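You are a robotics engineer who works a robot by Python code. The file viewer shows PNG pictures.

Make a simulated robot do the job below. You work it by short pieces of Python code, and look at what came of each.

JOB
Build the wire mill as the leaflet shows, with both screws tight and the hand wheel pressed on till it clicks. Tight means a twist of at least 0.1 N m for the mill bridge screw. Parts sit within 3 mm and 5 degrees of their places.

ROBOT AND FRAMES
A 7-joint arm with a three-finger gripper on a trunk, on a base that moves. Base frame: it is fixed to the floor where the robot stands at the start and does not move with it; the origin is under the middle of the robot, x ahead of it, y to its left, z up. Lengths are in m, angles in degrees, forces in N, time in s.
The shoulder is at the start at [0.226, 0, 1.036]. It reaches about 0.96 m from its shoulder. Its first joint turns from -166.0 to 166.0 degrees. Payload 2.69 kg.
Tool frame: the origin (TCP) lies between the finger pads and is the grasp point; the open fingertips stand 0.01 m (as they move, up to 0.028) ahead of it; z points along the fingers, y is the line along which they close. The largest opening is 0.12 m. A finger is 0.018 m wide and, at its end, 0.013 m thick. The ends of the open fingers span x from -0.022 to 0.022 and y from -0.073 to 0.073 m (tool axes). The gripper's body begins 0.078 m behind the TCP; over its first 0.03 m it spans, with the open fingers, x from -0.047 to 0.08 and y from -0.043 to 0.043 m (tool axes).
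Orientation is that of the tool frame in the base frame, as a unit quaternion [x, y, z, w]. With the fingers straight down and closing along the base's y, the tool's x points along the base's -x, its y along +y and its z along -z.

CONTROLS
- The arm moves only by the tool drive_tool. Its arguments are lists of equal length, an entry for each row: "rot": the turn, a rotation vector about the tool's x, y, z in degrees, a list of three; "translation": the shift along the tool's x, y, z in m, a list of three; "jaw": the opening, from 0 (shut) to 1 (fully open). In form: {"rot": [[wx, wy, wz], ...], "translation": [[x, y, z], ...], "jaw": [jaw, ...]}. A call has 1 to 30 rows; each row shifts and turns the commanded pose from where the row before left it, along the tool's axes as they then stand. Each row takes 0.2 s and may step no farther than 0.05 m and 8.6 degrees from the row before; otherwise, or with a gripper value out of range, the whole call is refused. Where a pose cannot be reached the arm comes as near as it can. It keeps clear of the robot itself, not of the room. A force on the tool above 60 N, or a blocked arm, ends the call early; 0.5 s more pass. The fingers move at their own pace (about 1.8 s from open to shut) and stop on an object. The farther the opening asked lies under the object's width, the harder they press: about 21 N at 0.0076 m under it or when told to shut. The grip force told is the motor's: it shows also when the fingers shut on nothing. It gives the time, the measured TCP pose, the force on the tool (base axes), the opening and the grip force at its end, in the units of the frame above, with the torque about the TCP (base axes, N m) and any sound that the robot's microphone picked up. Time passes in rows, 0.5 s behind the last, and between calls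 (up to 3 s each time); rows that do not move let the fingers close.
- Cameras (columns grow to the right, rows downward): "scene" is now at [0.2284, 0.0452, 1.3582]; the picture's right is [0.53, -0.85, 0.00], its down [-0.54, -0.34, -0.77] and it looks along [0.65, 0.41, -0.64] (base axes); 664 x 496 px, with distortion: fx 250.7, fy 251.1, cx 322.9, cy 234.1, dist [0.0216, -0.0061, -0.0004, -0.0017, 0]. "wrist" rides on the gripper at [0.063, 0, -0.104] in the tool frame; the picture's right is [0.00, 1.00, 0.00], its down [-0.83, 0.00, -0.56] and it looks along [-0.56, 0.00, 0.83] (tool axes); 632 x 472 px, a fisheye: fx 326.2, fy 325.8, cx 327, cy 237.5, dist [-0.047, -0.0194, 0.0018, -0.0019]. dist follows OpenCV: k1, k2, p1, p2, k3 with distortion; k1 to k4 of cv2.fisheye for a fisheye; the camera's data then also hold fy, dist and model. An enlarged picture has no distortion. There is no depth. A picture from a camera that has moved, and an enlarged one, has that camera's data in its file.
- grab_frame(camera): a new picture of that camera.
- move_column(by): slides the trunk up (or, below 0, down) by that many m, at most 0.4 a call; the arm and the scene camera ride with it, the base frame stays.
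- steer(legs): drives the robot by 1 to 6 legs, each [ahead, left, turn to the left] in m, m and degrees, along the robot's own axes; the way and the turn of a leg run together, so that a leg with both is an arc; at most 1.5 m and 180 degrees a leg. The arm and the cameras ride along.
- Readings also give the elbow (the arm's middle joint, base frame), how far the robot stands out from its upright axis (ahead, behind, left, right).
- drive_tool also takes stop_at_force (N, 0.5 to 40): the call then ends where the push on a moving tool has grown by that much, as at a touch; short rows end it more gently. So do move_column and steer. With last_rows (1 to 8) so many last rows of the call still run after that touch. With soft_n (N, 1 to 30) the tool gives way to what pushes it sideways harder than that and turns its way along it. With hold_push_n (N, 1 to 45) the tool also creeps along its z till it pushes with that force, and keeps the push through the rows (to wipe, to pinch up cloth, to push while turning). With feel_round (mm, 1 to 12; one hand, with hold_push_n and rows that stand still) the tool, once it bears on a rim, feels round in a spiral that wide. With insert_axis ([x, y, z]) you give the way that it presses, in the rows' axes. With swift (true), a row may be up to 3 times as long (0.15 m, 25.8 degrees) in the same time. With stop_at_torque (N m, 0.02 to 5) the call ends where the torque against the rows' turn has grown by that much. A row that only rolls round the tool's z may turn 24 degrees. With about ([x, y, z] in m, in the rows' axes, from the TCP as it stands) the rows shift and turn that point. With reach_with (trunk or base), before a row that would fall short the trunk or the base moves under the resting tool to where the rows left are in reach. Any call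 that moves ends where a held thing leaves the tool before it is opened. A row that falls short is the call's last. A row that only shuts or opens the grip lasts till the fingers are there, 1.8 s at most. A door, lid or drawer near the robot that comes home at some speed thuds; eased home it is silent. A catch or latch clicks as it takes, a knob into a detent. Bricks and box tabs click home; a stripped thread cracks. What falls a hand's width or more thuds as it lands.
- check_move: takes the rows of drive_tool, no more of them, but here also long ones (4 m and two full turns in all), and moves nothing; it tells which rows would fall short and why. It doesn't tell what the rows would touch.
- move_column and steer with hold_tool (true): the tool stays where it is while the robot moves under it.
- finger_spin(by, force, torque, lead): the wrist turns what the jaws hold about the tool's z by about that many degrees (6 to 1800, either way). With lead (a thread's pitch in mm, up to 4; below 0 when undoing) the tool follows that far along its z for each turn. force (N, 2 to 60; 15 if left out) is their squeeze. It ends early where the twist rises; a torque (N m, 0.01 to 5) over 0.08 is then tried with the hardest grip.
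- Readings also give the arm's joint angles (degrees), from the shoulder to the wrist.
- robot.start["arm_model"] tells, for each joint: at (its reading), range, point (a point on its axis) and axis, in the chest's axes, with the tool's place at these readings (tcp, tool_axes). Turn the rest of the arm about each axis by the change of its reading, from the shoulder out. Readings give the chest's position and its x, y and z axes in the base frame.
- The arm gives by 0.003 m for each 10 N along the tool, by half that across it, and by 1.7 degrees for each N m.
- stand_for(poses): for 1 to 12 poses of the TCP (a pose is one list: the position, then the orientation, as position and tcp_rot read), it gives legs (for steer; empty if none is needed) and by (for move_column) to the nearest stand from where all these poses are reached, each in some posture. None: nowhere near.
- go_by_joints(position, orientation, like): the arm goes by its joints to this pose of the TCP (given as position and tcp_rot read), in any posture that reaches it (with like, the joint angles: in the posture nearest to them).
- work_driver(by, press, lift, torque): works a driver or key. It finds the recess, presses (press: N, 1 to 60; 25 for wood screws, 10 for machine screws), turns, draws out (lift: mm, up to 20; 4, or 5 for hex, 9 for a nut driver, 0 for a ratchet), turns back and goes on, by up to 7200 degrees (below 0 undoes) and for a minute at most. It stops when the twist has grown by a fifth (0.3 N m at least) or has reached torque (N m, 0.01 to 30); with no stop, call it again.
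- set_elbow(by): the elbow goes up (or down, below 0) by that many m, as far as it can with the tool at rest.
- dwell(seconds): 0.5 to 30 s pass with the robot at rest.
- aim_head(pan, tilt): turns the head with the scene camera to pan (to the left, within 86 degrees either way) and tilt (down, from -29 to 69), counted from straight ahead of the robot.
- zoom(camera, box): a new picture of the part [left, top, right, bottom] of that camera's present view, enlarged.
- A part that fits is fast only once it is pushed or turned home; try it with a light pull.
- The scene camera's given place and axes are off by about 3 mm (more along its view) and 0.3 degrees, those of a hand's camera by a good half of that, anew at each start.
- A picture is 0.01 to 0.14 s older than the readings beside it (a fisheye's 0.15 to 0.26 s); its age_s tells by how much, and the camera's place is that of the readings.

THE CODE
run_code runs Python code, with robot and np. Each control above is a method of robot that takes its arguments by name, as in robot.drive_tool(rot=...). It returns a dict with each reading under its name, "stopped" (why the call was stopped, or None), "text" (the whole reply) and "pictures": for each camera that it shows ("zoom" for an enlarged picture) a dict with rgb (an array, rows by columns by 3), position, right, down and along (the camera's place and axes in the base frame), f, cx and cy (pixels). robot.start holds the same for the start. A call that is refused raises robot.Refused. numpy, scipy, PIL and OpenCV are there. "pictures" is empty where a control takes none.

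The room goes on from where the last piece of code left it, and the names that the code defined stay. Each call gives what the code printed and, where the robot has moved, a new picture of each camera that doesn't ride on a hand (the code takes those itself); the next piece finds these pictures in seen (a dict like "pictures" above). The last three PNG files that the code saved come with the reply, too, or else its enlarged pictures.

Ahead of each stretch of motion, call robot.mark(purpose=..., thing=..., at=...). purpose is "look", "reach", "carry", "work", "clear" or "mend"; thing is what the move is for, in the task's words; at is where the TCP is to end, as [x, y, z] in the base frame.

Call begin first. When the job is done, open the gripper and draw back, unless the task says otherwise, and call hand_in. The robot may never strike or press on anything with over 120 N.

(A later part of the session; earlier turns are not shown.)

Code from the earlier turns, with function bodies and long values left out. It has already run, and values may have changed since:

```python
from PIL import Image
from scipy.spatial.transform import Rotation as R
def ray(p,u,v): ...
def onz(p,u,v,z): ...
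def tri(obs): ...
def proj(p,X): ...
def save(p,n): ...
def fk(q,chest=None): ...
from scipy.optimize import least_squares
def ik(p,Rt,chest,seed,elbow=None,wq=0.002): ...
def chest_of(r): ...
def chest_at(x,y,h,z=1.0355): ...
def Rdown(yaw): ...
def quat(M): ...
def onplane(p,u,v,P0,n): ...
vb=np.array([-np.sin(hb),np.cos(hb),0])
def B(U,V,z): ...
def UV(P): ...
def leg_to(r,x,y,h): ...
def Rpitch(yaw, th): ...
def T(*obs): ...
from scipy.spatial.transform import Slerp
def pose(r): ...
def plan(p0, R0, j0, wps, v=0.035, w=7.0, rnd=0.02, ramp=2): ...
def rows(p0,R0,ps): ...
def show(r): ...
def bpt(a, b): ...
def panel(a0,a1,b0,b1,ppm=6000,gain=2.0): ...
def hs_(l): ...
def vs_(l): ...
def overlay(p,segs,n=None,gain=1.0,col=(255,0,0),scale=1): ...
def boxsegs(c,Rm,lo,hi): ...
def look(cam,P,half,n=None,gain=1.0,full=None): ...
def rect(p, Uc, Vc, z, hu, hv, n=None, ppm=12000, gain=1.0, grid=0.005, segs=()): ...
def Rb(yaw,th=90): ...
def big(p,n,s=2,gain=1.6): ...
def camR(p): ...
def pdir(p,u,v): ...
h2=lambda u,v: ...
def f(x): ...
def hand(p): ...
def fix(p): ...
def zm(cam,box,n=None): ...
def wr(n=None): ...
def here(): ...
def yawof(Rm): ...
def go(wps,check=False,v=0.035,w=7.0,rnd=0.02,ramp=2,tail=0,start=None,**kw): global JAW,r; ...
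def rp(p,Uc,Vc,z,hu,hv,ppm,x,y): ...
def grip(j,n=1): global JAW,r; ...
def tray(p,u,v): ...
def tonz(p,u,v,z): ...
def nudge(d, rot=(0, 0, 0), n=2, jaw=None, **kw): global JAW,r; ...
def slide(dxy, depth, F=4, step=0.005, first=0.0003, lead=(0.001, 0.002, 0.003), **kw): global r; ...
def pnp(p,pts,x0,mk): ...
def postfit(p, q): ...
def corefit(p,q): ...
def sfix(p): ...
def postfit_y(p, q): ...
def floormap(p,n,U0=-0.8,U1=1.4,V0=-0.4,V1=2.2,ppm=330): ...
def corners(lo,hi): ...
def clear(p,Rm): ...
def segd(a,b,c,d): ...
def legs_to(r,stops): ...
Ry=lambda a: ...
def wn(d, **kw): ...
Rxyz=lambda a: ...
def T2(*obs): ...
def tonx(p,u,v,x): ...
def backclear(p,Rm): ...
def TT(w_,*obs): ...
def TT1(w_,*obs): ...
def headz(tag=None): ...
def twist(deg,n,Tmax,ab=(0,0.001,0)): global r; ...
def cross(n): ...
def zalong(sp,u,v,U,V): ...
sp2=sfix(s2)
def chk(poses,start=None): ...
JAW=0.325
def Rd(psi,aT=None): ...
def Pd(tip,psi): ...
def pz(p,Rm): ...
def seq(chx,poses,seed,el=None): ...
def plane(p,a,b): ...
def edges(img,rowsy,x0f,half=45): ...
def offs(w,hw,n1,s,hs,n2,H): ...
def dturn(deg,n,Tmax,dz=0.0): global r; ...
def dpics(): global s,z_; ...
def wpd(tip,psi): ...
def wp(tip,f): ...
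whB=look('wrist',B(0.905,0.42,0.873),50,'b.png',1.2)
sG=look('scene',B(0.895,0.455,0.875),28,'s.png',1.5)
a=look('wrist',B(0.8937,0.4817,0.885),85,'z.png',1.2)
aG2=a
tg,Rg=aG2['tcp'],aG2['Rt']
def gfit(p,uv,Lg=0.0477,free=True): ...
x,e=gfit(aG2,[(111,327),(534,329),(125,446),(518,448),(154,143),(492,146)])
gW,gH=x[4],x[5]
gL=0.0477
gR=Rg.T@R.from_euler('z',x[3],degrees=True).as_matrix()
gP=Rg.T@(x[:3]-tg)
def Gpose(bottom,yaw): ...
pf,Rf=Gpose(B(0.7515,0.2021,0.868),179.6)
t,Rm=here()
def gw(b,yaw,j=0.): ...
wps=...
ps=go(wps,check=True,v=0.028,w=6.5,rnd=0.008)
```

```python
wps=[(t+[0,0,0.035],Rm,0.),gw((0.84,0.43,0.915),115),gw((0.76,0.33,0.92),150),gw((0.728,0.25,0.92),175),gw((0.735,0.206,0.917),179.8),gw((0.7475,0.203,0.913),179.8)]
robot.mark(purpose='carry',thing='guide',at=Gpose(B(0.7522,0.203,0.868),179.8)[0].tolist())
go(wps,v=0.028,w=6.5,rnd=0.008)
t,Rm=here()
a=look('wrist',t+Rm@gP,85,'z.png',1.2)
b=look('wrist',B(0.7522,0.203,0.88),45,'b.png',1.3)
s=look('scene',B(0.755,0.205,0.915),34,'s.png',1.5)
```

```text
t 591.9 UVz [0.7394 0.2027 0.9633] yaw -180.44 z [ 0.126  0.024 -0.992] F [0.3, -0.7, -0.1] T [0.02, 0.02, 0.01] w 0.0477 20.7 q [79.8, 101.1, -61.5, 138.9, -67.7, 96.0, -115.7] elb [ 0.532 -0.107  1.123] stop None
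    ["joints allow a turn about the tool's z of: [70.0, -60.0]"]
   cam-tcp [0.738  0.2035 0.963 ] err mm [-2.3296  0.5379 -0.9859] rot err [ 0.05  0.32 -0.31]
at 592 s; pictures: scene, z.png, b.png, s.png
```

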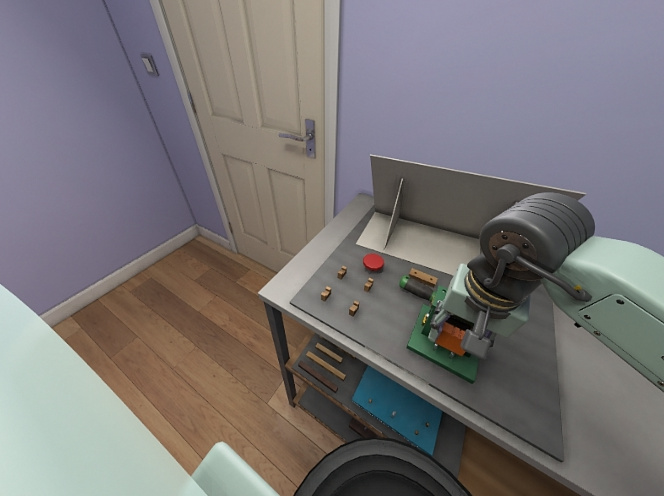

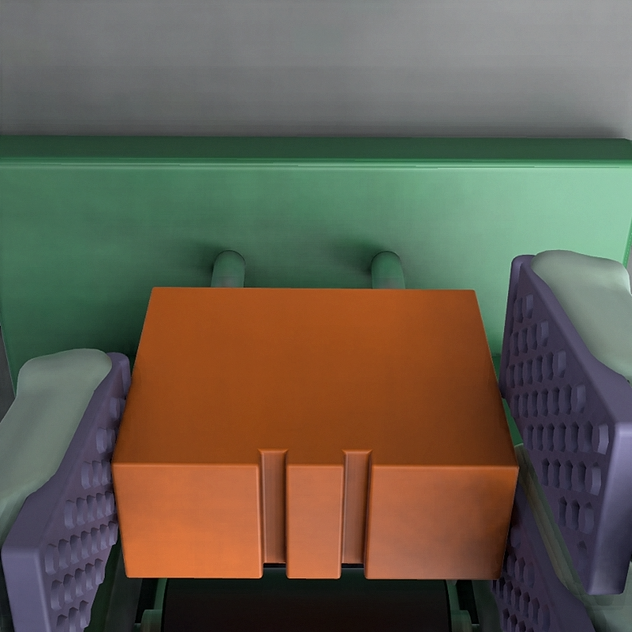

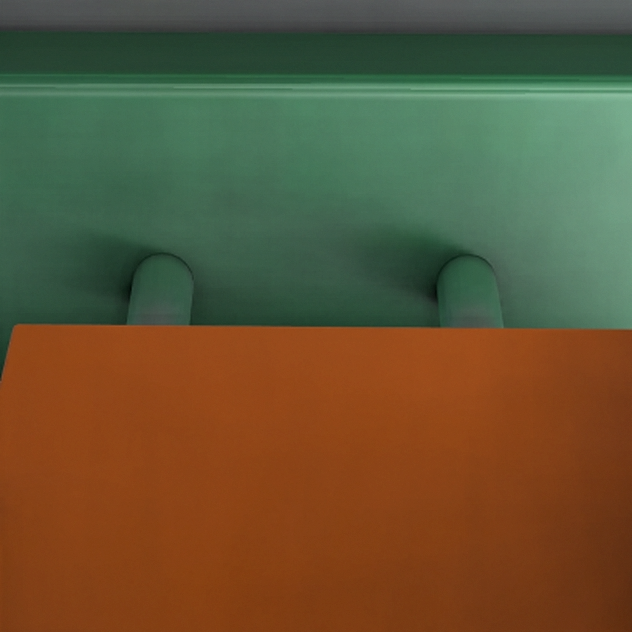

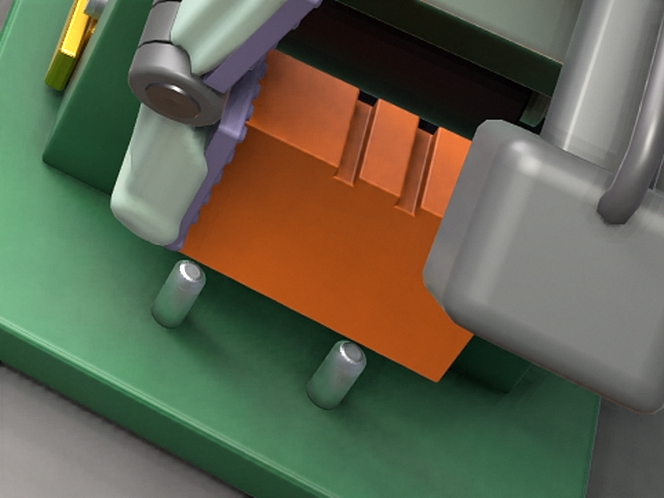

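```python
def gfit2(p,uv,x0):
    def f(x):
        Rm=R.from_euler('zyx',x[3:6],degrees=True).as_matrix()
        Rm=R.from_euler('z',x[3],degrees=True).as_matrix()@R.from_euler('y',x[4],degrees=True).as_matrix()@R.from_euler('x',x[5],degrees=True).as_matrix()
        X=np.array([[gW/2,gL/2,gH],[gW/2,-gL/2,gH],[-gW/2,gL/2,gH],[-gW/2,-gL/2,gH],[gW/2,gL/2,0],[gW/2,-gL/2,0]])
        return (proj(p,x[:3]+X@Rm.T)-np.array(uv)).ravel()
    s=least_squares(f,x0,x_scale=[.001,.001,.001,1,1,1]);return s.x,np.sqrt(np.mean(s.fun**2))
x,e=gfit2(a,[(110,463),(519,466),(126,578),(502,579),(151,287),(475,290)],np.r_[t+Rm@gP,189,0,0]);print('pnp',UV(x[:3]),x[3]-9.5,x[4:],e,'held',UV(t+Rm@gP))
for z in (0.865,0.868,0.871):
    p1=UV(onz(b,162,281,z));p2=UV(onz(b,467,282,z));print(z,(p1+p2)/2,np.linalg.norm(p1-p2),np.degrees(np.arctan2(*(p2-p1)[1::-1])))
sp=sfix(s)
print(T((b,162,281),(sp,171,312)),T((b,467,282),(sp,327,392)),'guide corner',T((a,151,287),(sp,439,382)))
print('plate edge',UV(onz(a,10,165,0.868)),UV(onz(a,620,168,0.868)))
for z in (0.868,): print('scene pins',UV(onz(sp,171,312,z)),UV(onz(sp,327,392,z)))
```

```text
pnp [0.7447 0.2034 0.9122] 179.3605951332754 [-0.2219  0.1634] 0.5387158014353597 held [0.7449 0.2036 0.912 ]
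0.865 [0.7544 0.2025 0.865 ] 0.03016461569864198 89.66936948281874
0.868 [0.753  0.2025 0.868 ] 0.029696643251122097 89.66936948281877
0.871 [0.7516 0.2025 0.871 ] 0.02922867080360222 89.66936948281858
(array([0.771 , 0.1995, 0.8362]), [0.0147, 0.0147]) (array([0.7055, 0.2066, 0.9532]), [0.0078, 0.0078]) guide corner (array([0.7315, 0.1809, 0.9203]), [0.0001, 0.0001])
plate edge [0.7341 0.1499 0.868 ] [0.7348 0.258  0.868 ]
scene pins [0.7532 0.2176 0.868 ] [0.7532 0.1878 0.868 ]
at 592 s; pictures: none, as the robot has not moved
```

```python
print('scene corner',UV(onz(sp,439,382,0.912)),'wrist corner',UV(onz(a,151,287,0.912)))
t,Rm=here();bt=t+Rm@gP
Rn=R.from_euler('z',0.3,degrees=True).as_matrix()@R.from_rotvec(-vb*np.radians(1.2)).as_matrix()@Rm
print(UV(Rn@gR[:,2]))
def gp(d): return (bt+B(*d)-Rn@gP,Rn,0.)
go([gp((0.0078,-0.0009,-0.010)),gp((0.0083,-0.0009,-0.022))],v=0.006,rnd=0.002,stop_at_force=3)
t,Rm=here()
a=look('wrist',t+Rm@gP,85,'z.png',1.2)
s=look('scene',B(0.755,0.205,0.895),30,'s.png',1.5)
w_=zm('wrist',[370,190,470,290]);Image.fromarray(np.clip(w_['rgb']*2.0,0,255).astype(np.uint8)).save('b.png')
print(UV(t+Rm@gP))
```

```text
scene corner [0.7371 0.179  0.912 ] wrist corner [0.7356 0.1796 0.912 ]
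[-0.0156 -0.0019  0.9999]
t 593.6 UVz [0.7462 0.2026 0.9428] yaw -179.85 z [ 0.148  0.028 -0.989] F [-0.1, -0.7, -0.1] T [0.02, 0.01, 0.03] w 0.0477 20.3 q [79.7, 99.4, -64.9, 140.4, -72.3, 94.2, -116.0] elb [ 0.534 -0.108  1.111] stop None
    ["joints allow a turn about the tool's z of: [90.0, -60.0]"]
   cam-tcp [0.7449 0.2034 0.9426] err mm [-0.3289  0.8732  1.7432] rot err [ 0.02 -0.06  0.23]
[0.7529 0.2036 0.8917]
at 594 s; pictures: scene, z.png, s.png, b.png
```

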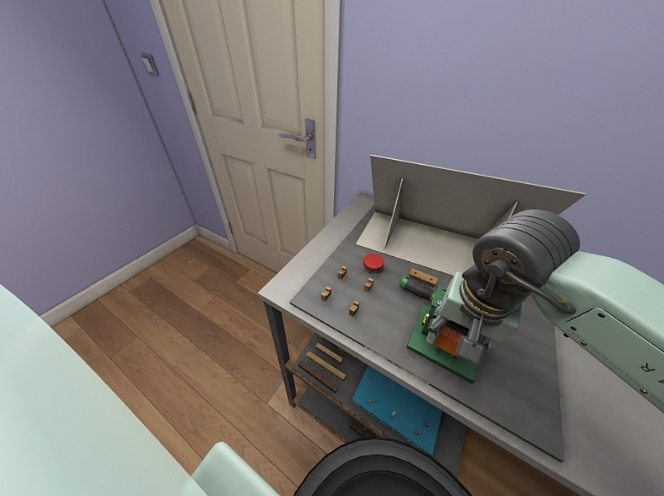

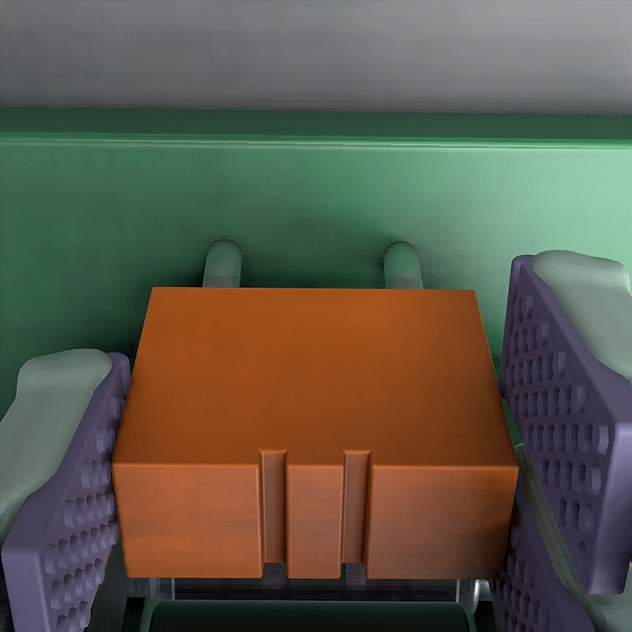

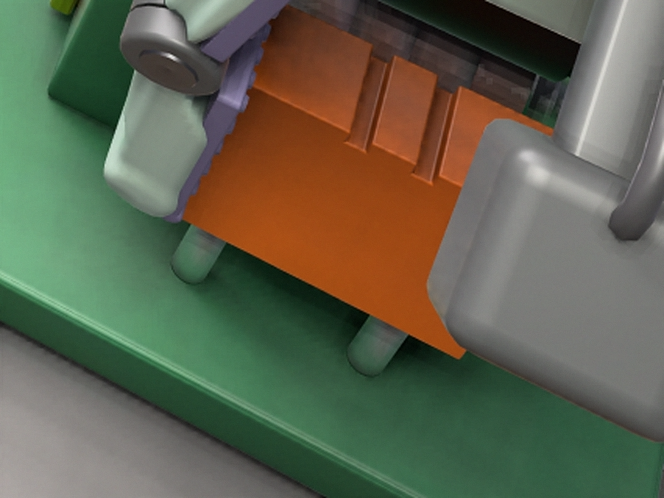

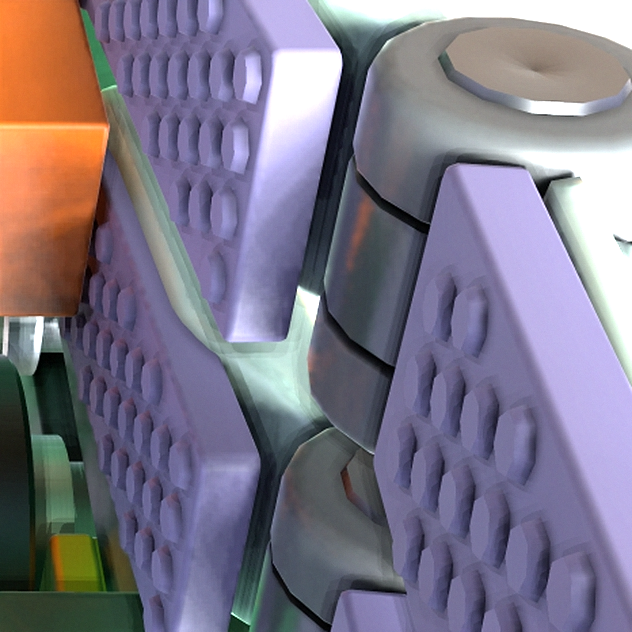

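```python
t,Rm=a['tcp'],a['Rt']
for z in (0.866,0.868):
    p1=UV(onz(a,224,255.5,z));p2=UV(onz(a,401,257.5,z));print(z,(p1+p2)/2,np.linalg.norm(p1-p2),np.degrees(np.arctan2(*(p2-p1)[1::-1])))
print('guide',UV(t+Rm@gP),np.degrees(np.arctan2(*UV(Rm@gR[:,1])[1::-1])))
```

```text
0.866 [0.7514 0.2034 0.866 ] 0.03003121778578992 89.70390780948667
0.868 [0.7505 0.2034 0.868 ] 0.029678504477014724 89.70390780948647
guide [0.7529 0.2036 0.8917] -89.97290732171939
at 594 s; pictures: none, as the robot has not moved
```

```python
sp=sfix(s)
p1=UV(onz(sp,190.5,267,0.868));p2=UV(onz(sp,367,359,0.868));print(p1,p2,np.linalg.norm(p1-p2))
for gap in (0.0237,0.0247,0.0257):
    c=UV(onz(sp,462,359,0.868+gap));c2=UV(onz(sp,200,229,0.868+gap));print(gap,c,c2,'dU',(c[0]+c2[0])/2+gW/2-(p1[0]+p2[0])/2,'dV',c[1]+gL/2-(p1[1]+p2[1])/2)
# the same in the earlier hover, gap 46 mm
print(UV(onz(sfix(s),462,359,0.8937)))
```

```text
[0.7527 0.218  0.868 ] [0.7524 0.1882 0.868 ] 0.029833735533216013
0.0237 [0.7453 0.1791 0.8917] [0.7448 0.221  0.8917] dU 0.0014725227452293543 dV -8.785169910824342e-05
0.0247 [0.7447 0.1793 0.8927] [0.7442 0.2211 0.8927] dU 0.0008037329747959676 dV 0.00011875500713362519
0.0257 [0.744  0.1796 0.8937] [0.7435 0.2213 0.8937] dU 0.0001349432043625809 dV 0.000325361713375355
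[0.744  0.1796 0.8937]
at 594 s; pictures: none, as the robot has not moved
```

```python
t,Rm=here()
d=Rm.T@B(-0.0012,-0.0002,0)
tr=[Rm.T@B(-0.0012,-0.0002,-0.001)]+[Rm.T@B(0,0,-0.002)]*5+[Rm.T@B(0,0,-0.003)]*3+[Rm.T@B(0,0,-0.002)]*4
r=robot.drive_tool(rot=[[0,0,0]]*len(tr),translation=[x.tolist() for x in tr],jaw=[JAW]*len(tr),stop_at_force=4);show(r)
t,Rm=here();print(UV(t+Rm@gP))
a=look('wrist',t+Rm@gP,85,'z.png',1.2)
s=look('scene',B(0.755,0.205,0.885),30,'s.png',1.5)
```

```text
t 596.7 UVz [0.7455 0.2027 0.9187] yaw -179.97 z [ 0.146  0.028 -0.989] F [-1.1, 0.2, 0.6] T [-0.01, 0.06, -0.02] w 0.0477 20.9 q [80.0, 97.8, -68.8, 142.2, -76.1, 92.6, -115.4] elb [ 0.531 -0.11   1.097] stop stopped in row 13: the force on the tool changed by as much as was asked; the commanded pose now lies on the row's line, as far along as the tool got
    ["joints allow a turn about the tool's z of: [120.0, -60.0]", "stopped in row 13: the force on the tool changed by as much as was asked; the commanded pose now lies on the row's line, as far along as the tool got"]
[0.7517 0.2037 0.867 ]
at 597 s; pictures: scene, z.png, s.png
```

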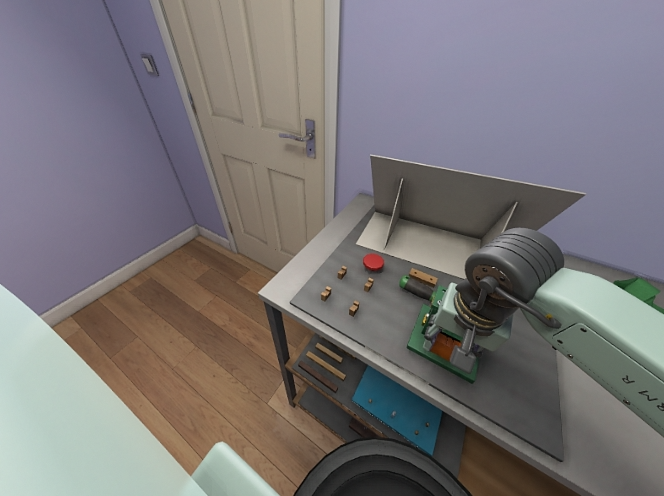

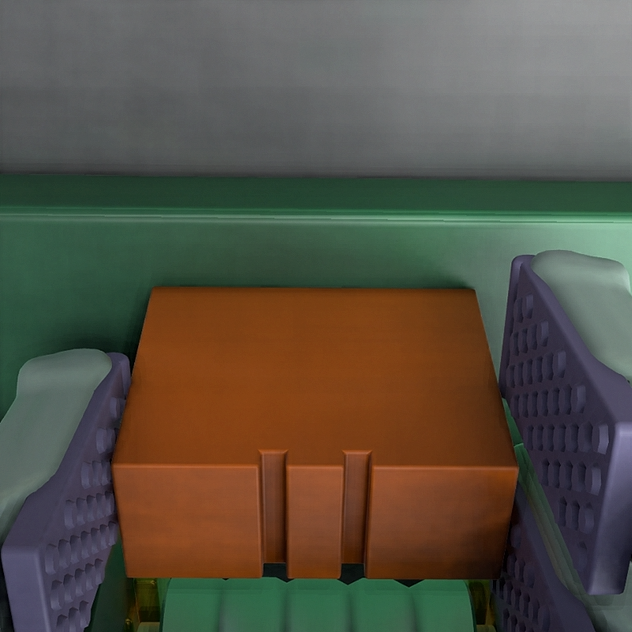

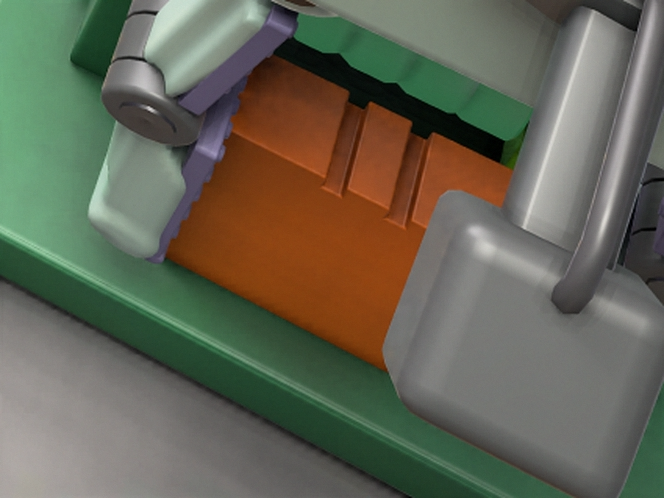

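```python
vB=[(296,156),(436,178),(535,251),(565,347),(524,443),(429,509),(314,534),(197,517),(104,464),(48,372),(68,272),(157,191)]
sg=sfix(sG)
print('tri near vertex',T((whB,48,372),(sg,489,357)),T((whB,68,272),(sg,430,322)))
for z in (0.868,0.871,0.874):
    c=np.array([UV(onz(whB,*v,z)) for v in vB]);m=c.mean(0);ang=np.degrees(np.arctan2(c[:,1]-m[1],c[:,0]-m[0]))
    print(z,m,np.linalg.norm(c-m,axis=1).mean(),(ang%30).round(1))
vS=[(487,184),(545,190),(599,216),(634,257),(637,303),(605,340),(549,361),(485,356),(427,326),(395,282),(397,236),(430,202)]
for z in (0.868,0.871,0.874):
    c=np.array([UV(onz(sg,*v,z)) for v in vS]);m=c.mean(0);ang=np.degrees(np.arctan2(c[:,1]-m[1],c[:,0]-m[0]))
    print('scene',z,m,np.linalg.norm(c-m,axis=1).mean(),(ang%30).round(1))
sc=sfix(robot.grab_frame(camera='scene')['pictures']['scene'])
print('cloth',UV(onz(sc,600,285,0.855)),UV(onz(sc,640,320,0.855)))
print('shaft tip',UV(onz(sp2,*h2(1008,692),0.894)))
```

```text
tri near vertex (array([0.8778, 0.409 , 0.8743]), [0.0014, 0.0014]) (array([0.8796, 0.4243, 0.8751]), [0.0016, 0.0016])
0.868 [0.9054 0.4087 0.868 ] 0.028985834719703205 [ 8.7  9.2  9.3  9.6  8.2  7.4  8.7  9.6 10.9  8.6  8.2  8.6]
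0.871 [0.905  0.4116 0.871 ] 0.02845361128796713 [ 8.7  9.2  9.3  9.6  8.2  7.4  8.7  9.6 10.9  8.6  8.2  8.6]
0.874 [0.9045 0.4144 0.874 ] 0.027921387856231047 [ 8.7  9.2  9.3  9.6  8.2  7.4  8.7  9.6 10.9  8.6  8.2  8.6]
scene 0.868 [0.9136 0.4161 0.868 ] 0.028283406417463863 [ 7.1  9.5 10.5 10.6 10.2  9.4  8.4 10.  10.2 10.2  9.5  9.3]
scene 0.871 [0.9106 0.4152 0.871 ] 0.028110454482583314 [ 7.1  9.5 10.5 10.6 10.2  9.4  8.4 10.  10.2 10.2  9.5  9.3]
scene 0.874 [0.9077 0.4144 0.874 ] 0.027937502547702765 [ 7.1  9.5 10.5 10.6 10.2  9.4  8.4 10.  10.2 10.2  9.5  9.3]
cloth [ 1.1513 -0.0933  0.855 ] [ 1.072  -0.1504  0.855 ]
shaft tip [0.799  0.1349 0.894 ]
at 597 s; pictures: none, as the robot has not moved
```

```python
t,Rm=here();u=UV(t)
Rw=Rb(84,105);Wc=B(0.9055,0.414,0.8695);pw=Wc-Rw[:,2]*0.019
wps=[(B(u[0]-0.008,u[1],u[2]+0.028),Rm,0.48),(B(0.73,0.25,0.972),Rb(168,98),0.5),(B(0.77,0.33,0.975),Rb(138,100),0.53),(B(0.86,0.41,0.955),Rb(100,104),0.54),(pw+[0,0,0.028],Rw,0.54)]
J0=JAW;JAW=0.47
ps=go(wps,check=True,v=0.028,w=6.5,rnd=0.008);JAW=J0
for p_,R_,j_ in ps: print(UV(p_).round(3),round(yawof(R_)),backclear(p_,R_),'far corner',UV(p_+R_@np.array([-0.023,0.045,0.028])).round(3))
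Rp=Rb(90,15)
P=[(w[0],w[1],0.5) for w in wps]+[(pw,Rw,0.5),(B(0.9,0.40,0.96),Rw,0.5),(B(0.89,0.2,0.99),Rb(88,70),0.5),(B(0.83,0.07,0.94),Rb(90,30),0.5),(B(0.799,0.085,0.894)-Rp[:,2]*0.019,Rp,0.5),(B(0.799,0.135,0.894)-Rp[:,2]*0.019,Rp,0.5)]
chk(P)
q=np.array(r['joint angles']);ch=chest_of(r)
for p_,R_,j in P:
    q,e,er,pts=ik(p_,R_,ch,q);print(UV(p_).round(3),q.round(0),round(e,4),round(er,1),'elbow',UV(pts[3]).round(2),'wrist',UV(pts[5]).round(2))
```

```text
18 every row is in reach
[0.741 0.204 0.927] -180 239 far corner [0.768 0.249 0.903]
[0.736 0.206 0.943] -181 234 far corner [0.764 0.251 0.919]
[0.733 0.227 0.959] -186 244 far corner [0.764 0.269 0.935]
[0.731 0.25  0.971] 168 235 far corner [0.767 0.288 0.946]
[0.739 0.268 0.973] 161 226 far corner [0.779 0.302 0.948]
[0.747 0.285 0.973] 155 214 far corner [0.791 0.314 0.949]
[0.756 0.302 0.974] 148 203 far corner [0.803 0.326 0.95 ]
[0.765 0.319 0.975] 142 191 far corner [0.814 0.338 0.951]
[0.776 0.335 0.974] 136 179 far corner [0.827 0.348 0.95 ]
[0.791 0.349 0.97 ] 129 165 far corner [0.844 0.355 0.947]
[0.806 0.362 0.967] 123 151 far corner [0.859 0.363 0.944]
[0.822 0.376 0.964] 116 138 far corner [0.874 0.37  0.941]
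[0.837 0.389 0.96 ] 110 122 far corner [0.889 0.378 0.938]
[0.852 0.403 0.957] 103 99 far corner [0.902 0.385 0.935]
[0.869 0.412 0.947] 97 84 far corner [0.917 0.388 0.926]
[0.887 0.415 0.932] 90 72 far corner [0.933 0.386 0.91 ]
[0.9   0.418 0.921] 86 65 far corner [0.943 0.385 0.9  ]
[0.906 0.419 0.916] 84 61 far corner [0.948 0.385 0.895]
every row is in reach
[0.736 0.204 0.946] [  81.   99.  -63.  142.  -71.   94. -115.] 0.0 0.0 elbow [ 0.53 -0.11  1.11] wrist [0.7  0.2  1.18]
[0.73  0.25  0.972] [ 73. 109. -61. 140. -64.  92. -96.] 0.0 0.0 elbow [ 0.56 -0.08  1.17] wrist [0.7  0.26 1.21]
[0.77  0.33  0.975] [ 55. 123. -72. 130. -62.  86. -60.] 0.0 0.0 elbow [0.63 0.01 1.24] wrist [0.74 0.36 1.21]
[0.86  0.41  0.955] [ 27. 124. -94. 105. -64.  91. -26.] 0.0 0.0 elbow [0.72 0.13 1.24] wrist [0.85 0.47 1.18]
[0.906 0.419 0.916] [  20.  119. -102.   93.  -65.   92.  -16.] 0.0 0.0 elbow [0.75 0.16 1.2 ] wrist [0.91 0.48 1.14]
[0.906 0.419 0.888] [  19.  117. -104.   94.  -67.   90.  -15.] 0.0 0.0 elbow [0.75 0.16 1.19] wrist [0.91 0.48 1.12]
[0.9  0.4  0.96] [ 24. 123. -98.  94. -62.  95. -18.] 0.0 0.0 elbow [0.73 0.15 1.23] wrist [0.91 0.46 1.19]
[0.89 0.2  0.99] [ 69. 103. -74. 104. -58.  89. -47.] 0.0 0.0 elbow [ 0.6  -0.08  1.13] wrist [0.89 0.12 1.21]
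[0.83 0.07 0.94] [ 88.  74. -71.  95. -44.  98. -72.] 0.0 0.0 elbow [ 0.49 -0.11  0.95] wrist [ 0.83 -0.13  1.06]
[0.799 0.067 0.899] [ 93.  63. -75.  94. -40. 100. -77.] 0.0 0.0 elbow [ 0.45 -0.09  0.88] wrist [ 0.8  -0.16  0.96]
[0.799 0.117 0.899] [ 94.  61. -77. 102. -42.  94. -73.] 0.0 0.0 elbow [ 0.45 -0.08  0.87] wrist [ 0.8  -0.11  0.96]
at 597 s; pictures: scene
```

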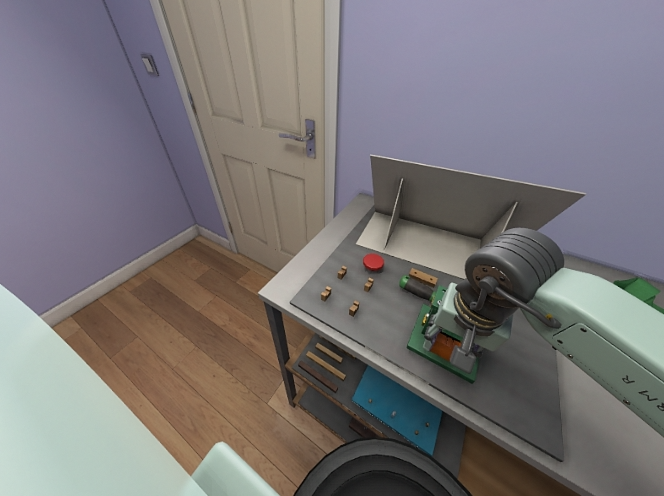

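```python
robot.mark(purpose='clear',thing='guide',at=wps[0][0].tolist())
grip(0.47)
robot.mark(purpose='reach',thing='hand wheel',at=pw.tolist())
go(wps,v=0.028,w=6.5,rnd=0.008)
p=wr();big(p,'w.png',gain=1.2)
a=look('wrist',B(0.9055,0.414,0.872),90,'z.png',1.2)
s=look('scene',B(0.905,0.414,0.88),26,'s.png',1.5)
```

```text
t 597.3 UVz [0.7454 0.2029 0.9187] yaw -179.81 z [ 0.152  0.021 -0.988] F [0.4, -0.1, 0.9] T [0.02, 0.02, -0.02] w 0.0562 0.0 q [79.8, 98.1, -68.8, 142.5, -76.4, 92.6, -115.0] elb [ 0.532 -0.106  1.098] stop None
    ['mean force: [-0.21, 0.04, -0.09]', "joints allow a turn about the tool's z of: [120.0, -60.0]"]
t 601.3 UVz [0.9086 0.4186 0.9181] yaw 84.12 z [ 0.012 -0.256 -0.967] F [-0.5, 0.5, -1.0] T [0.03, 0.01, 0.0] w 0.0644 0.0 q [20.6, 111.0, -94.0, 92.3, -72.4, 100.0, -13.8] elb [0.765 0.151 1.164] stop None
    ["joints allow a turn about the tool's z of: [190.0, -160.0]"]
   cam-tcp [0.9094 0.4209 0.919 ] err mm [3.3623 1.9647 3.1806] rot err [ 0.09  0.28 -0.02]
at 601 s; pictures: scene, w.png, z.png, s.png
```

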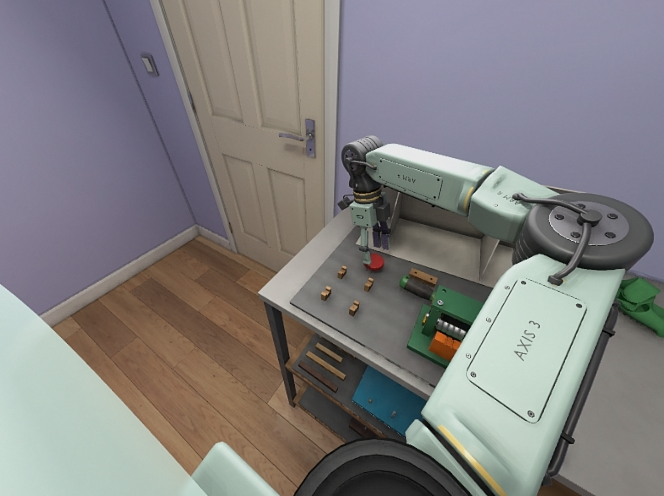

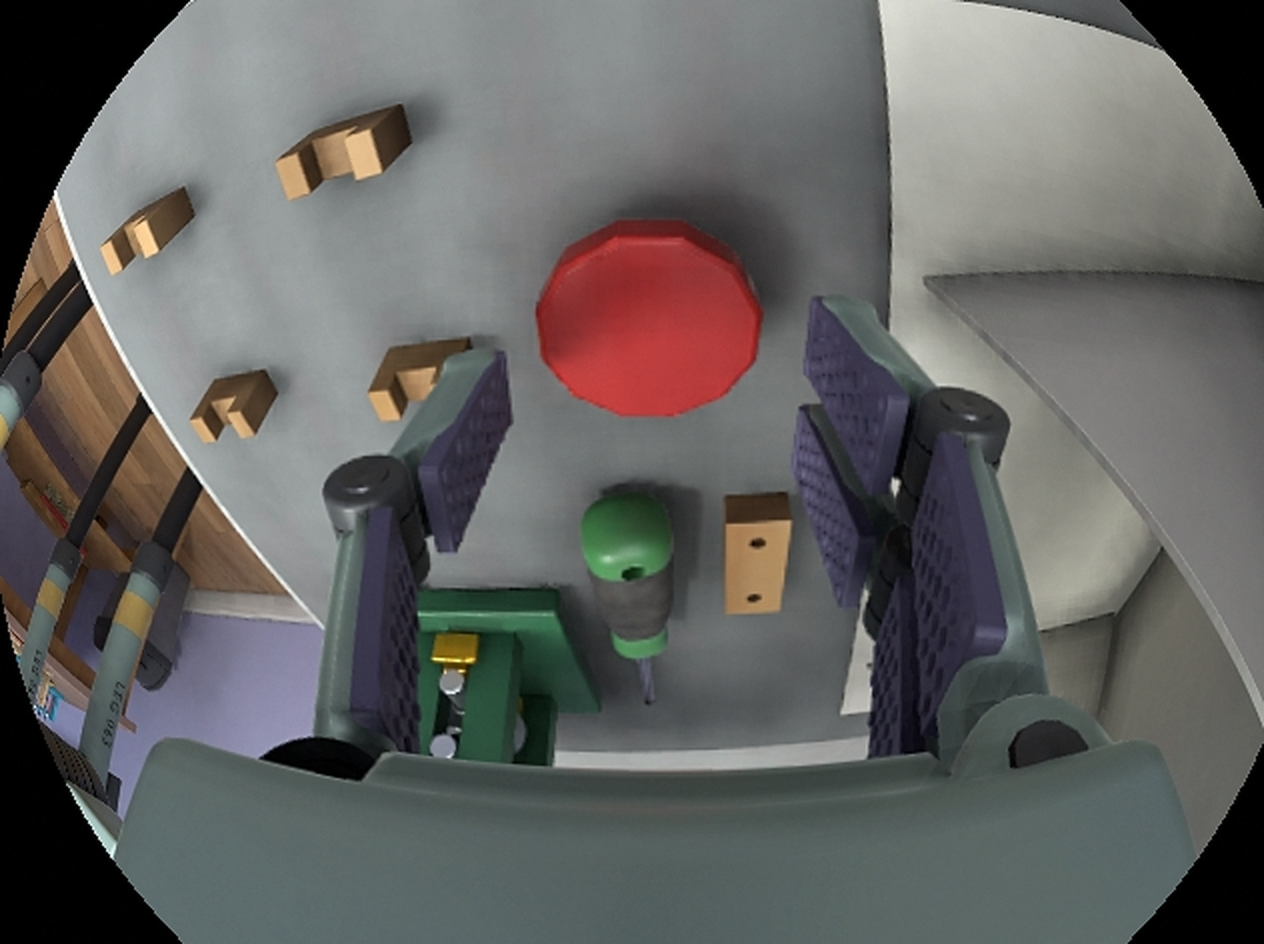

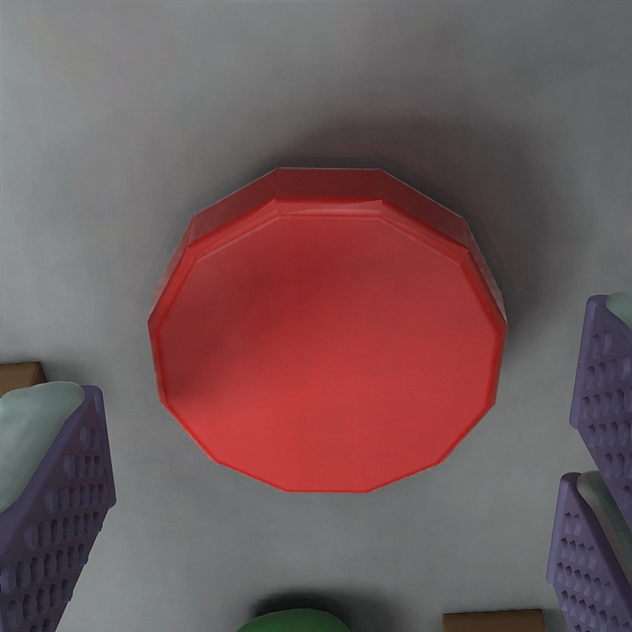

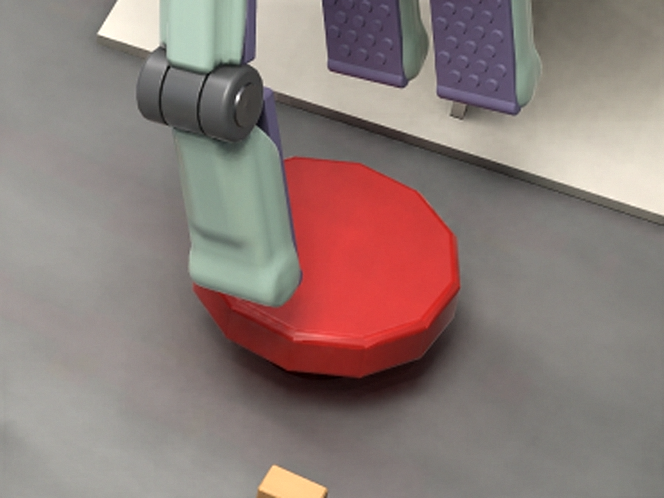

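```python
vA=[(275,199),(383,200),(470,247),(508,326),(496,403),(443,461),(370,492),(287,491),(215,461),(160,400),(148,322),(189,244)]
sp=sfix(s)
print(T((a,160,400),(sp,364,347)),T((a,148,322),(sp,294,342)),T((a,215,461),(sp,424,324)),T((a,496,403),(sp,359,162)))
for z in (0.872,0.874,0.876):
    c=np.array([UV(onz(a,*v,z)) for v in vA]);m=c.mean(0);ang=np.degrees(np.arctan2(c[:,1]-m[1],c[:,0]-m[0]))
    print(z,m,np.linalg.norm(c-m,axis=1).mean(),(ang%30).mean().round(1))
    e=onz(a,329,199.5,z);zs=np.arange(0,0.02,0.0001);pp=proj(a,np.array([e-[0,0,k] for k in zs]));print('  rim depth',zs[np.abs(pp[:,1]-168).argmin()])
```

```text
(array([0.8812, 0.4008, 0.8727]), [0.0062, 0.0062]) (array([0.8808, 0.4142, 0.8678]), [0.0049, 0.0049]) (array([0.8889, 0.3912, 0.8776]), [0.0058, 0.0058]) (array([0.9295, 0.4143, 0.8843]), [0.0039, 0.0039])
0.872 [0.9068 0.411  0.872 ] 0.02900615782902155 9.0
  rim depth 0.009300000000000001
0.874 [0.907  0.4125 0.874 ] 0.02856615210352827 9.0
  rim depth 0.0091
0.876 [0.9071 0.414  0.876 ] 0.028126146378034993 9.0
  rim depth 0.009000000000000001
at 601 s; pictures: none, as the robot has not moved
```

```python
o=[T((a,160,400),(sp,294,342)),T((a,215,461),(sp,364,347)),T((a,287,491),(sp,424,324)),T((a,496,403),(sp,420,190)),T((a,508,326),(sp,359,162))]
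for x in o: print(x)
```

```text
(array([0.8788, 0.4089, 0.8748]), [0.0002, 0.0002])
(array([0.8851, 0.3959, 0.8753]), [0.0007, 0.0007])
(array([0.8968, 0.3881, 0.876 ]), [0.0004, 0.0004])
(array([0.9331, 0.4039, 0.8757]), [0.0003, 0.0003])
(array([0.9346, 0.4183, 0.8754]), [0.0004, 0.0004])
at 601 s; pictures: none, as the robot has not moved
```

```python
Wc=B(0.907,0.4135,0.871);pw=Wc-Rw@np.array([-0.0007,0,0.0185])
go([(pw+[0,0,0.016],Rw,0.52),(pw,Rw,0.50)],v=0.011,rnd=0.003,stop_at_force=4)
a=look('wrist',B(0.907,0.4135,0.872),100,'z.png',1.2)
s=look('scene',B(0.905,0.414,0.875),26,'s.png',1.5)
```

```text
t 603.1 UVz [0.9067 0.4167 0.8873] yaw 84.07 z [ 0.019 -0.252 -0.968] F [-0.8, 0.1, 0.4] T [0.01, 0.01, 0.02] w 0.0611 0.1 q [21.1, 109.0, -95.9, 94.5, -74.7, 97.2, -12.6] elb [0.77  0.144 1.152] stop None
    ["joints allow a turn about the tool's z of: [190.0, -160.0]"]
   cam-tcp [0.9069 0.4175 0.8866] err mm [-0.6524 -1.4715 -2.0623] rot err [ 0.44 -0.01  0.18]
at 603 s; pictures: scene, z.png, s.png
```

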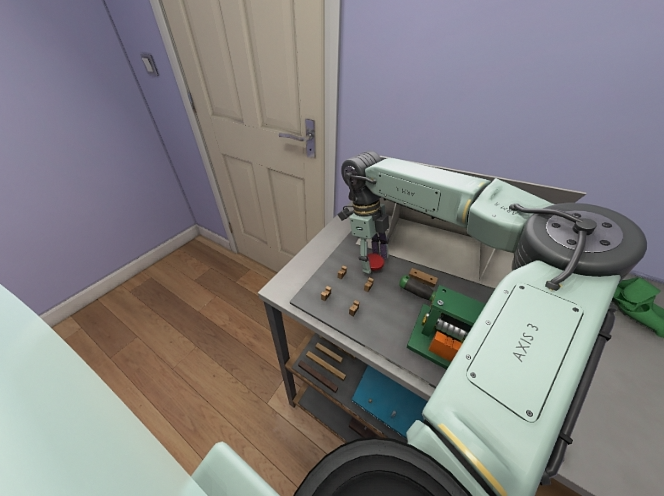

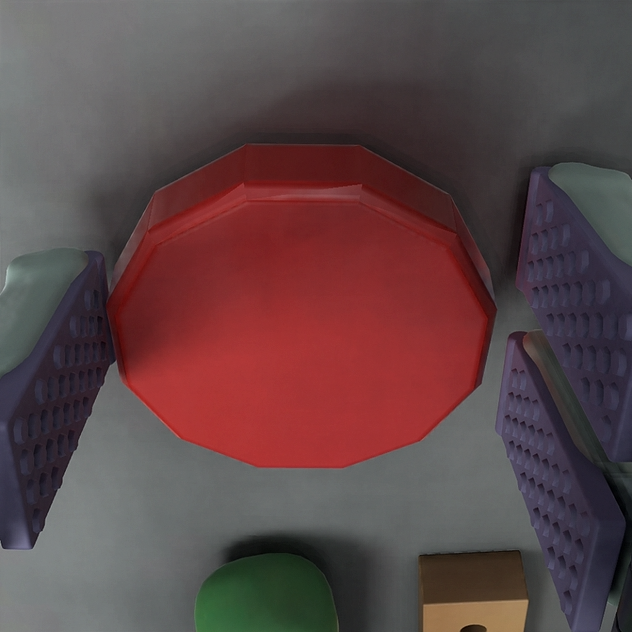

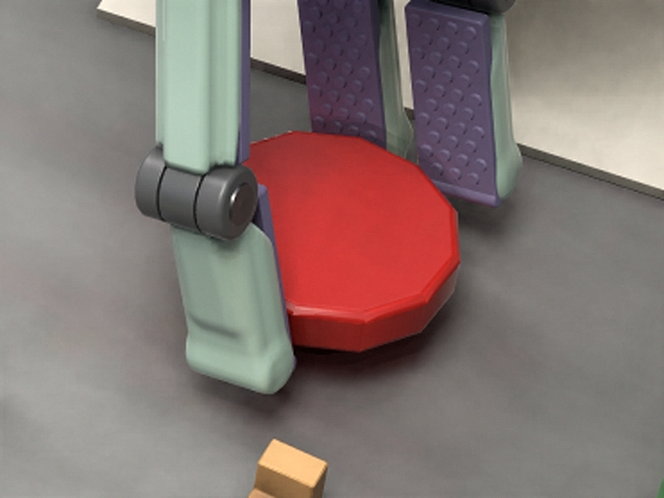

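```python
def wfit(p,top,bot,Rr=0.0282,h=0.009,x0=None):
    # wheel frame in the tool's axes: origin mid rim, z toward the hub, x toward the camera side
    def mk(x): return x[:3],R.from_euler('yxz',x[3:6],degrees=True).as_matrix()
    def V(k,z): a_=np.radians(-15+30*k);return np.array([Rr*np.cos(a_),Rr*np.sin(a_),z])
    def f(x):
        c,Rm=mk(x)
        X=[V(k,-h/2) for k in top]+[V(k,h/2) for k in bot];uv=list(top.values())+list(bot.values())
        X=(c+np.array(X)@Rm.T)@p['Rt'].T+p['tcp'];return (proj(p,X)-np.array(uv)).ravel()
    s_=least_squares(f,x0 if x0 is not None else [0,0,0.018,15,0,0],x_scale=[.001]*3+[1]*3);c,Rm=mk(s_.x)
    return c,Rm,s_.x[3:],np.sqrt(np.mean(s_.fun**2))
top=dict(enumerate([(246,183),(361,184),(456,232),(496,310),(481,385),(421,441),(344,467),(258,466),(181,439),(123,381),(108,307),(150,229)]))
c,Rm_,ang,e=wfit(a,top,{0:(246,144),1:(360,145),2:(452,196),11:(154,193)});print(c*1000,ang,e,UV(a['Rt']@Rm_[:,2]),UV(a['tcp']+a['Rt']@c))
for uv in ((531,170),(517,288),(510,335),(497,430),(102,255),(116,365)): print(uv,tonz(a,*uv,0.0265)*1000)
```

```text
[-1.0081 -1.315  19.0315] [13.741   0.161   0.2806] 1.442880703467519 [-0.0024 -0.0141 -0.9999] [0.905  0.4119 0.8685]
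(531, 170) [20.3737 31.3524 26.5   ]
(517, 288) [ 1.9993 31.7643 26.5   ]
(510, 335) [-6.1378 31.72   26.5   ]
(497, 430) [-24.2726  31.8169  26.5   ]
(102, 255) [  7.0119 -31.6323  26.5   ]
(116, 365) [-12.0218 -31.6164  26.5   ]
at 603 s; pictures: none, as the robot has not moved
```

```python
grip(0.0)
a=look('wrist',B(0.907,0.4135,0.872),100,'z.png',1.2);aW=a
s=look('scene',B(0.905,0.414,0.875),26,'s.png',1.5)
```

```text
t 604.1 UVz [0.9065 0.4169 0.8875] yaw 84.07 z [ 0.019 -0.252 -0.968] F [0.3, 0.0, 0.6] T [-0.02, -0.01, 0.02] w 0.0548 20.7 q [21.1, 109.0, -95.9, 94.5, -74.7, 97.2, -12.6] elb [0.77  0.144 1.152] stop None
    ['mean force: [-0.2, 0.12, -0.11]', "joints allow a turn about the tool's z of: [190.0, -160.0]"]
at 604 s; pictures: scene, z.png, s.png
```

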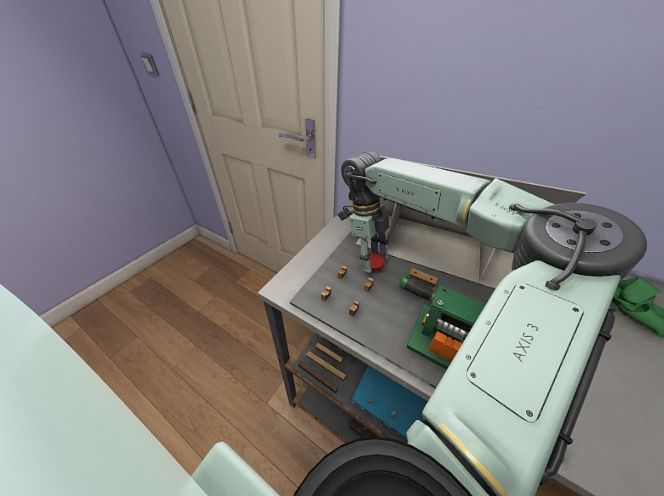

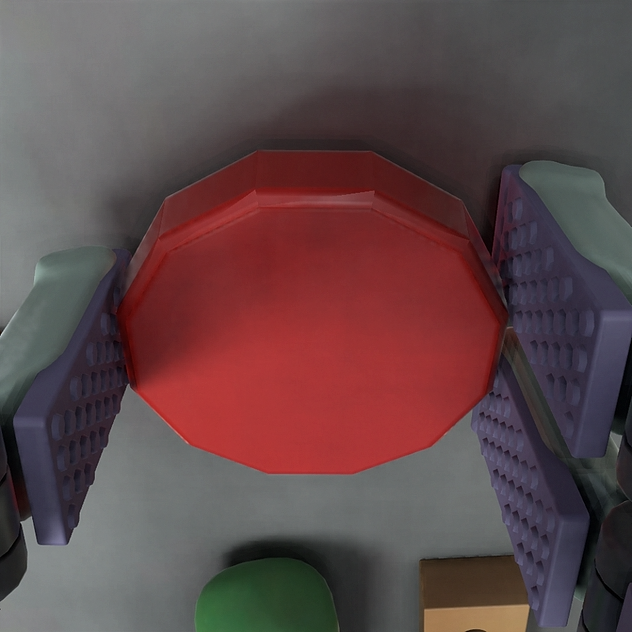

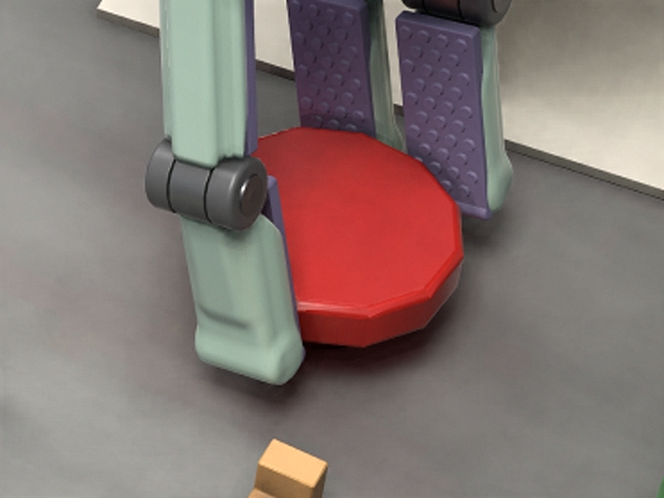

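```python
top=dict(enumerate([(256,190),(374,191),(469,239),(508,317),(493,391),(433,447),(356,474),(271,473),(191,445),(133,387),(118,314),(160,236)]))
wP,wR,ang,e=wfit(aW,top,{0:(257,150),1:(372,152),2:(463,202),11:(165,199)});print(wP*1000,ang,e,UV(aW['Rt']@wR[:,2]))
# it lay flat on the mat: take its axis half from gravity, half from the fit
wa=wR[:,2]+aW['Rt'].T@[0,0,-1.];wa/=np.linalg.norm(wa);print(wa)
def Rwh(head=89.7,pitch=0.0):
    ex=np.array([1.,0,0]);f=ex-wa*(wa@ex);f/=np.linalg.norm(f);A=np.stack([wa,f,np.cross(wa,f)],1)
    h=B(np.cos(np.radians(head))*np.cos(np.radians(pitch)),np.sin(np.radians(head))*np.cos(np.radians(pitch)),-np.sin(np.radians(pitch)))
    up=np.array([0,0,1.]);up=up-h*(h@up);up/=np.linalg.norm(up)
    return np.stack([h,up,np.cross(h,up)],1)@A.T
t,Rm=here();sl=Slerp([0,1],R.from_matrix([Rm,Rwh()]))
def ww(c,f): Rr=sl(f).as_matrix();return (B(*c)-Rr@wP,Rr,0.)
c0=UV(t+Rm@wP)
wps=[ww((c0[0],c0[1],0.905),0),ww((0.895,0.30,0.95),0.2),ww((0.885,0.17,0.96),0.5),ww((0.845,0.085,0.945),0.85),ww((0.803,0.082,0.915),1.0),ww((0.799,0.091,0.895),1.0)]
ps=go(wps,check=True,v=0.03,w=6,rnd=0.008)
for p_,R_,j_ in ps: print(UV(p_+R_@wP).round(3),'wrist',UV(p_-R_[:,2]*0.235).round(3),'box',UV(p_+R_@np.array([-0.047,0,-0.078])).round(3),backclear(p_,R_))
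```

```text
[-1.4432  0.3466 17.8224] [13.8029 -0.4983 -0.0768] 1.271957581476415 [ 0.0076 -0.0137 -0.9999]
[0.2448 0.0037 0.9696]
21 every row is in reach
[0.907 0.412 0.88 ] wrist [0.913 0.476 1.124] box [0.904 0.392 0.984] 70
[0.906 0.411 0.898] wrist [0.912 0.475 1.143] box [0.904 0.391 1.002] 61
[0.904 0.392 0.913] wrist [0.91  0.442 1.161] box [0.902 0.366 1.016] 57
[0.902 0.366 0.923] wrist [0.906 0.399 1.174] box [0.899 0.333 1.024] 57
[0.899 0.341 0.933] wrist [0.902 0.355 1.186] box [0.896 0.3   1.032] 57
[0.897 0.315 0.944] wrist [0.899 0.311 1.197] box [0.893 0.268 1.039] 75
[0.894 0.289 0.951] wrist [0.895 0.264 1.202] box [0.891 0.234 1.041] 76
[0.892 0.262 0.953] wrist [0.892 0.213 1.201] box [0.888 0.198 1.037] 81
[0.89  0.235 0.955] wrist [0.889 0.162 1.197] box [0.886 0.163 1.033] 86
[0.888 0.208 0.957] wrist [0.886 0.111 1.19 ] box [0.884 0.129 1.027] 91
[0.886 0.181 0.959] wrist [0.884 0.062 1.182] box [0.882 0.095 1.022] 92
[0.881 0.161 0.958] wrist [0.878 0.02  1.168] box [0.877 0.069 1.012] 102
[0.873 0.145 0.955] wrist [ 0.87  -0.016  1.15 ] box [0.87  0.049 0.999] 117
[0.866 0.13  0.952] wrist [ 0.863 -0.05   1.13 ] box [0.863 0.03  0.987] 133
[0.859 0.115 0.95 ] wrist [ 0.856 -0.082  1.108] box [0.856 0.011 0.974] 146
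[0.851 0.099 0.947] wrist [ 0.849 -0.113  1.085] box [ 0.849 -0.006  0.961] 159
[0.842 0.086 0.943] wrist [ 0.84  -0.139  1.059] box [ 0.84  -0.02   0.946] 175
[0.825 0.084 0.931] wrist [ 0.823 -0.151  1.024] box [ 0.824 -0.022  0.923] 202
[0.807 0.083 0.917] wrist [ 0.807 -0.16   0.987] box [ 0.807 -0.022  0.899] 230
[0.801 0.087 0.904] wrist [ 0.8   -0.158  0.967] box [ 0.8   -0.017  0.883] 244
[0.799 0.091 0.895] wrist [ 0.798 -0.154  0.958] box [ 0.798 -0.013  0.874] 250
at 604 s; pictures: scene
```

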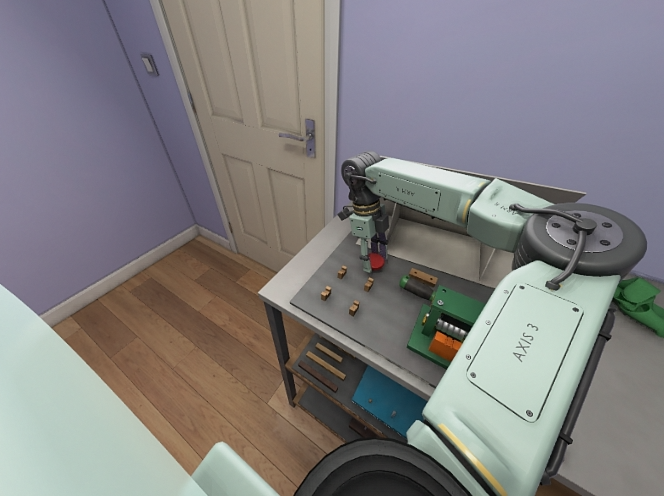

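```python
wps=[ww((c0[0],c0[1],0.905),0),ww((0.9,0.30,0.95),0.2),ww((0.897,0.165,0.96),0.5),ww((0.86,0.085,0.945),0.85),ww((0.805,0.082,0.915),1.0),ww((0.799,0.091,0.895),1.0)]
ps=go(wps,check=True,v=0.03,w=6,rnd=0.008)
robot.mark(purpose='carry',thing='hand wheel',at=ww((0.799,0.128,0.894),1.0)[0].tolist())
t,Rm=here();k=len(ps)-4
r=robot.drive_tool(**rows(t,Rm,ps[:k]));show(r)
q=np.array(r['joint angles']);ch=chest_of(r)
q2,e,er,pts=ik(ps[-1][0],ps[-1][1],ch,q);print(q2.round(0),'elbow',UV(pts[3]).round(3),'wrist',UV(pts[5]).round(3))
a=zm('wrist',[232,100,432,300],'z.png')
```

```text
21 every row is in reach
t 608.0 UVz [0.8543 0.0688 0.9548] yaw 88.26 z [-0.132  0.88  -0.457] F [0.7, -0.5, -1.0] T [0.02, -0.01, 0.02] w 0.0548 21.0 q [82.5, 70.9, -65.3, 89.9, -46.2, 100.3, -68.8] elb [ 0.516 -0.102  0.935] stop None
    ["joints allow a turn about the tool's z of: [210.0, -110.0]"]
[ 92.  58. -70.  95. -43. 102. -72.] elbow [ 0.461 -0.077  0.854] wrist [ 0.798 -0.154  0.958]
at 608 s; pictures: scene, z.png
```

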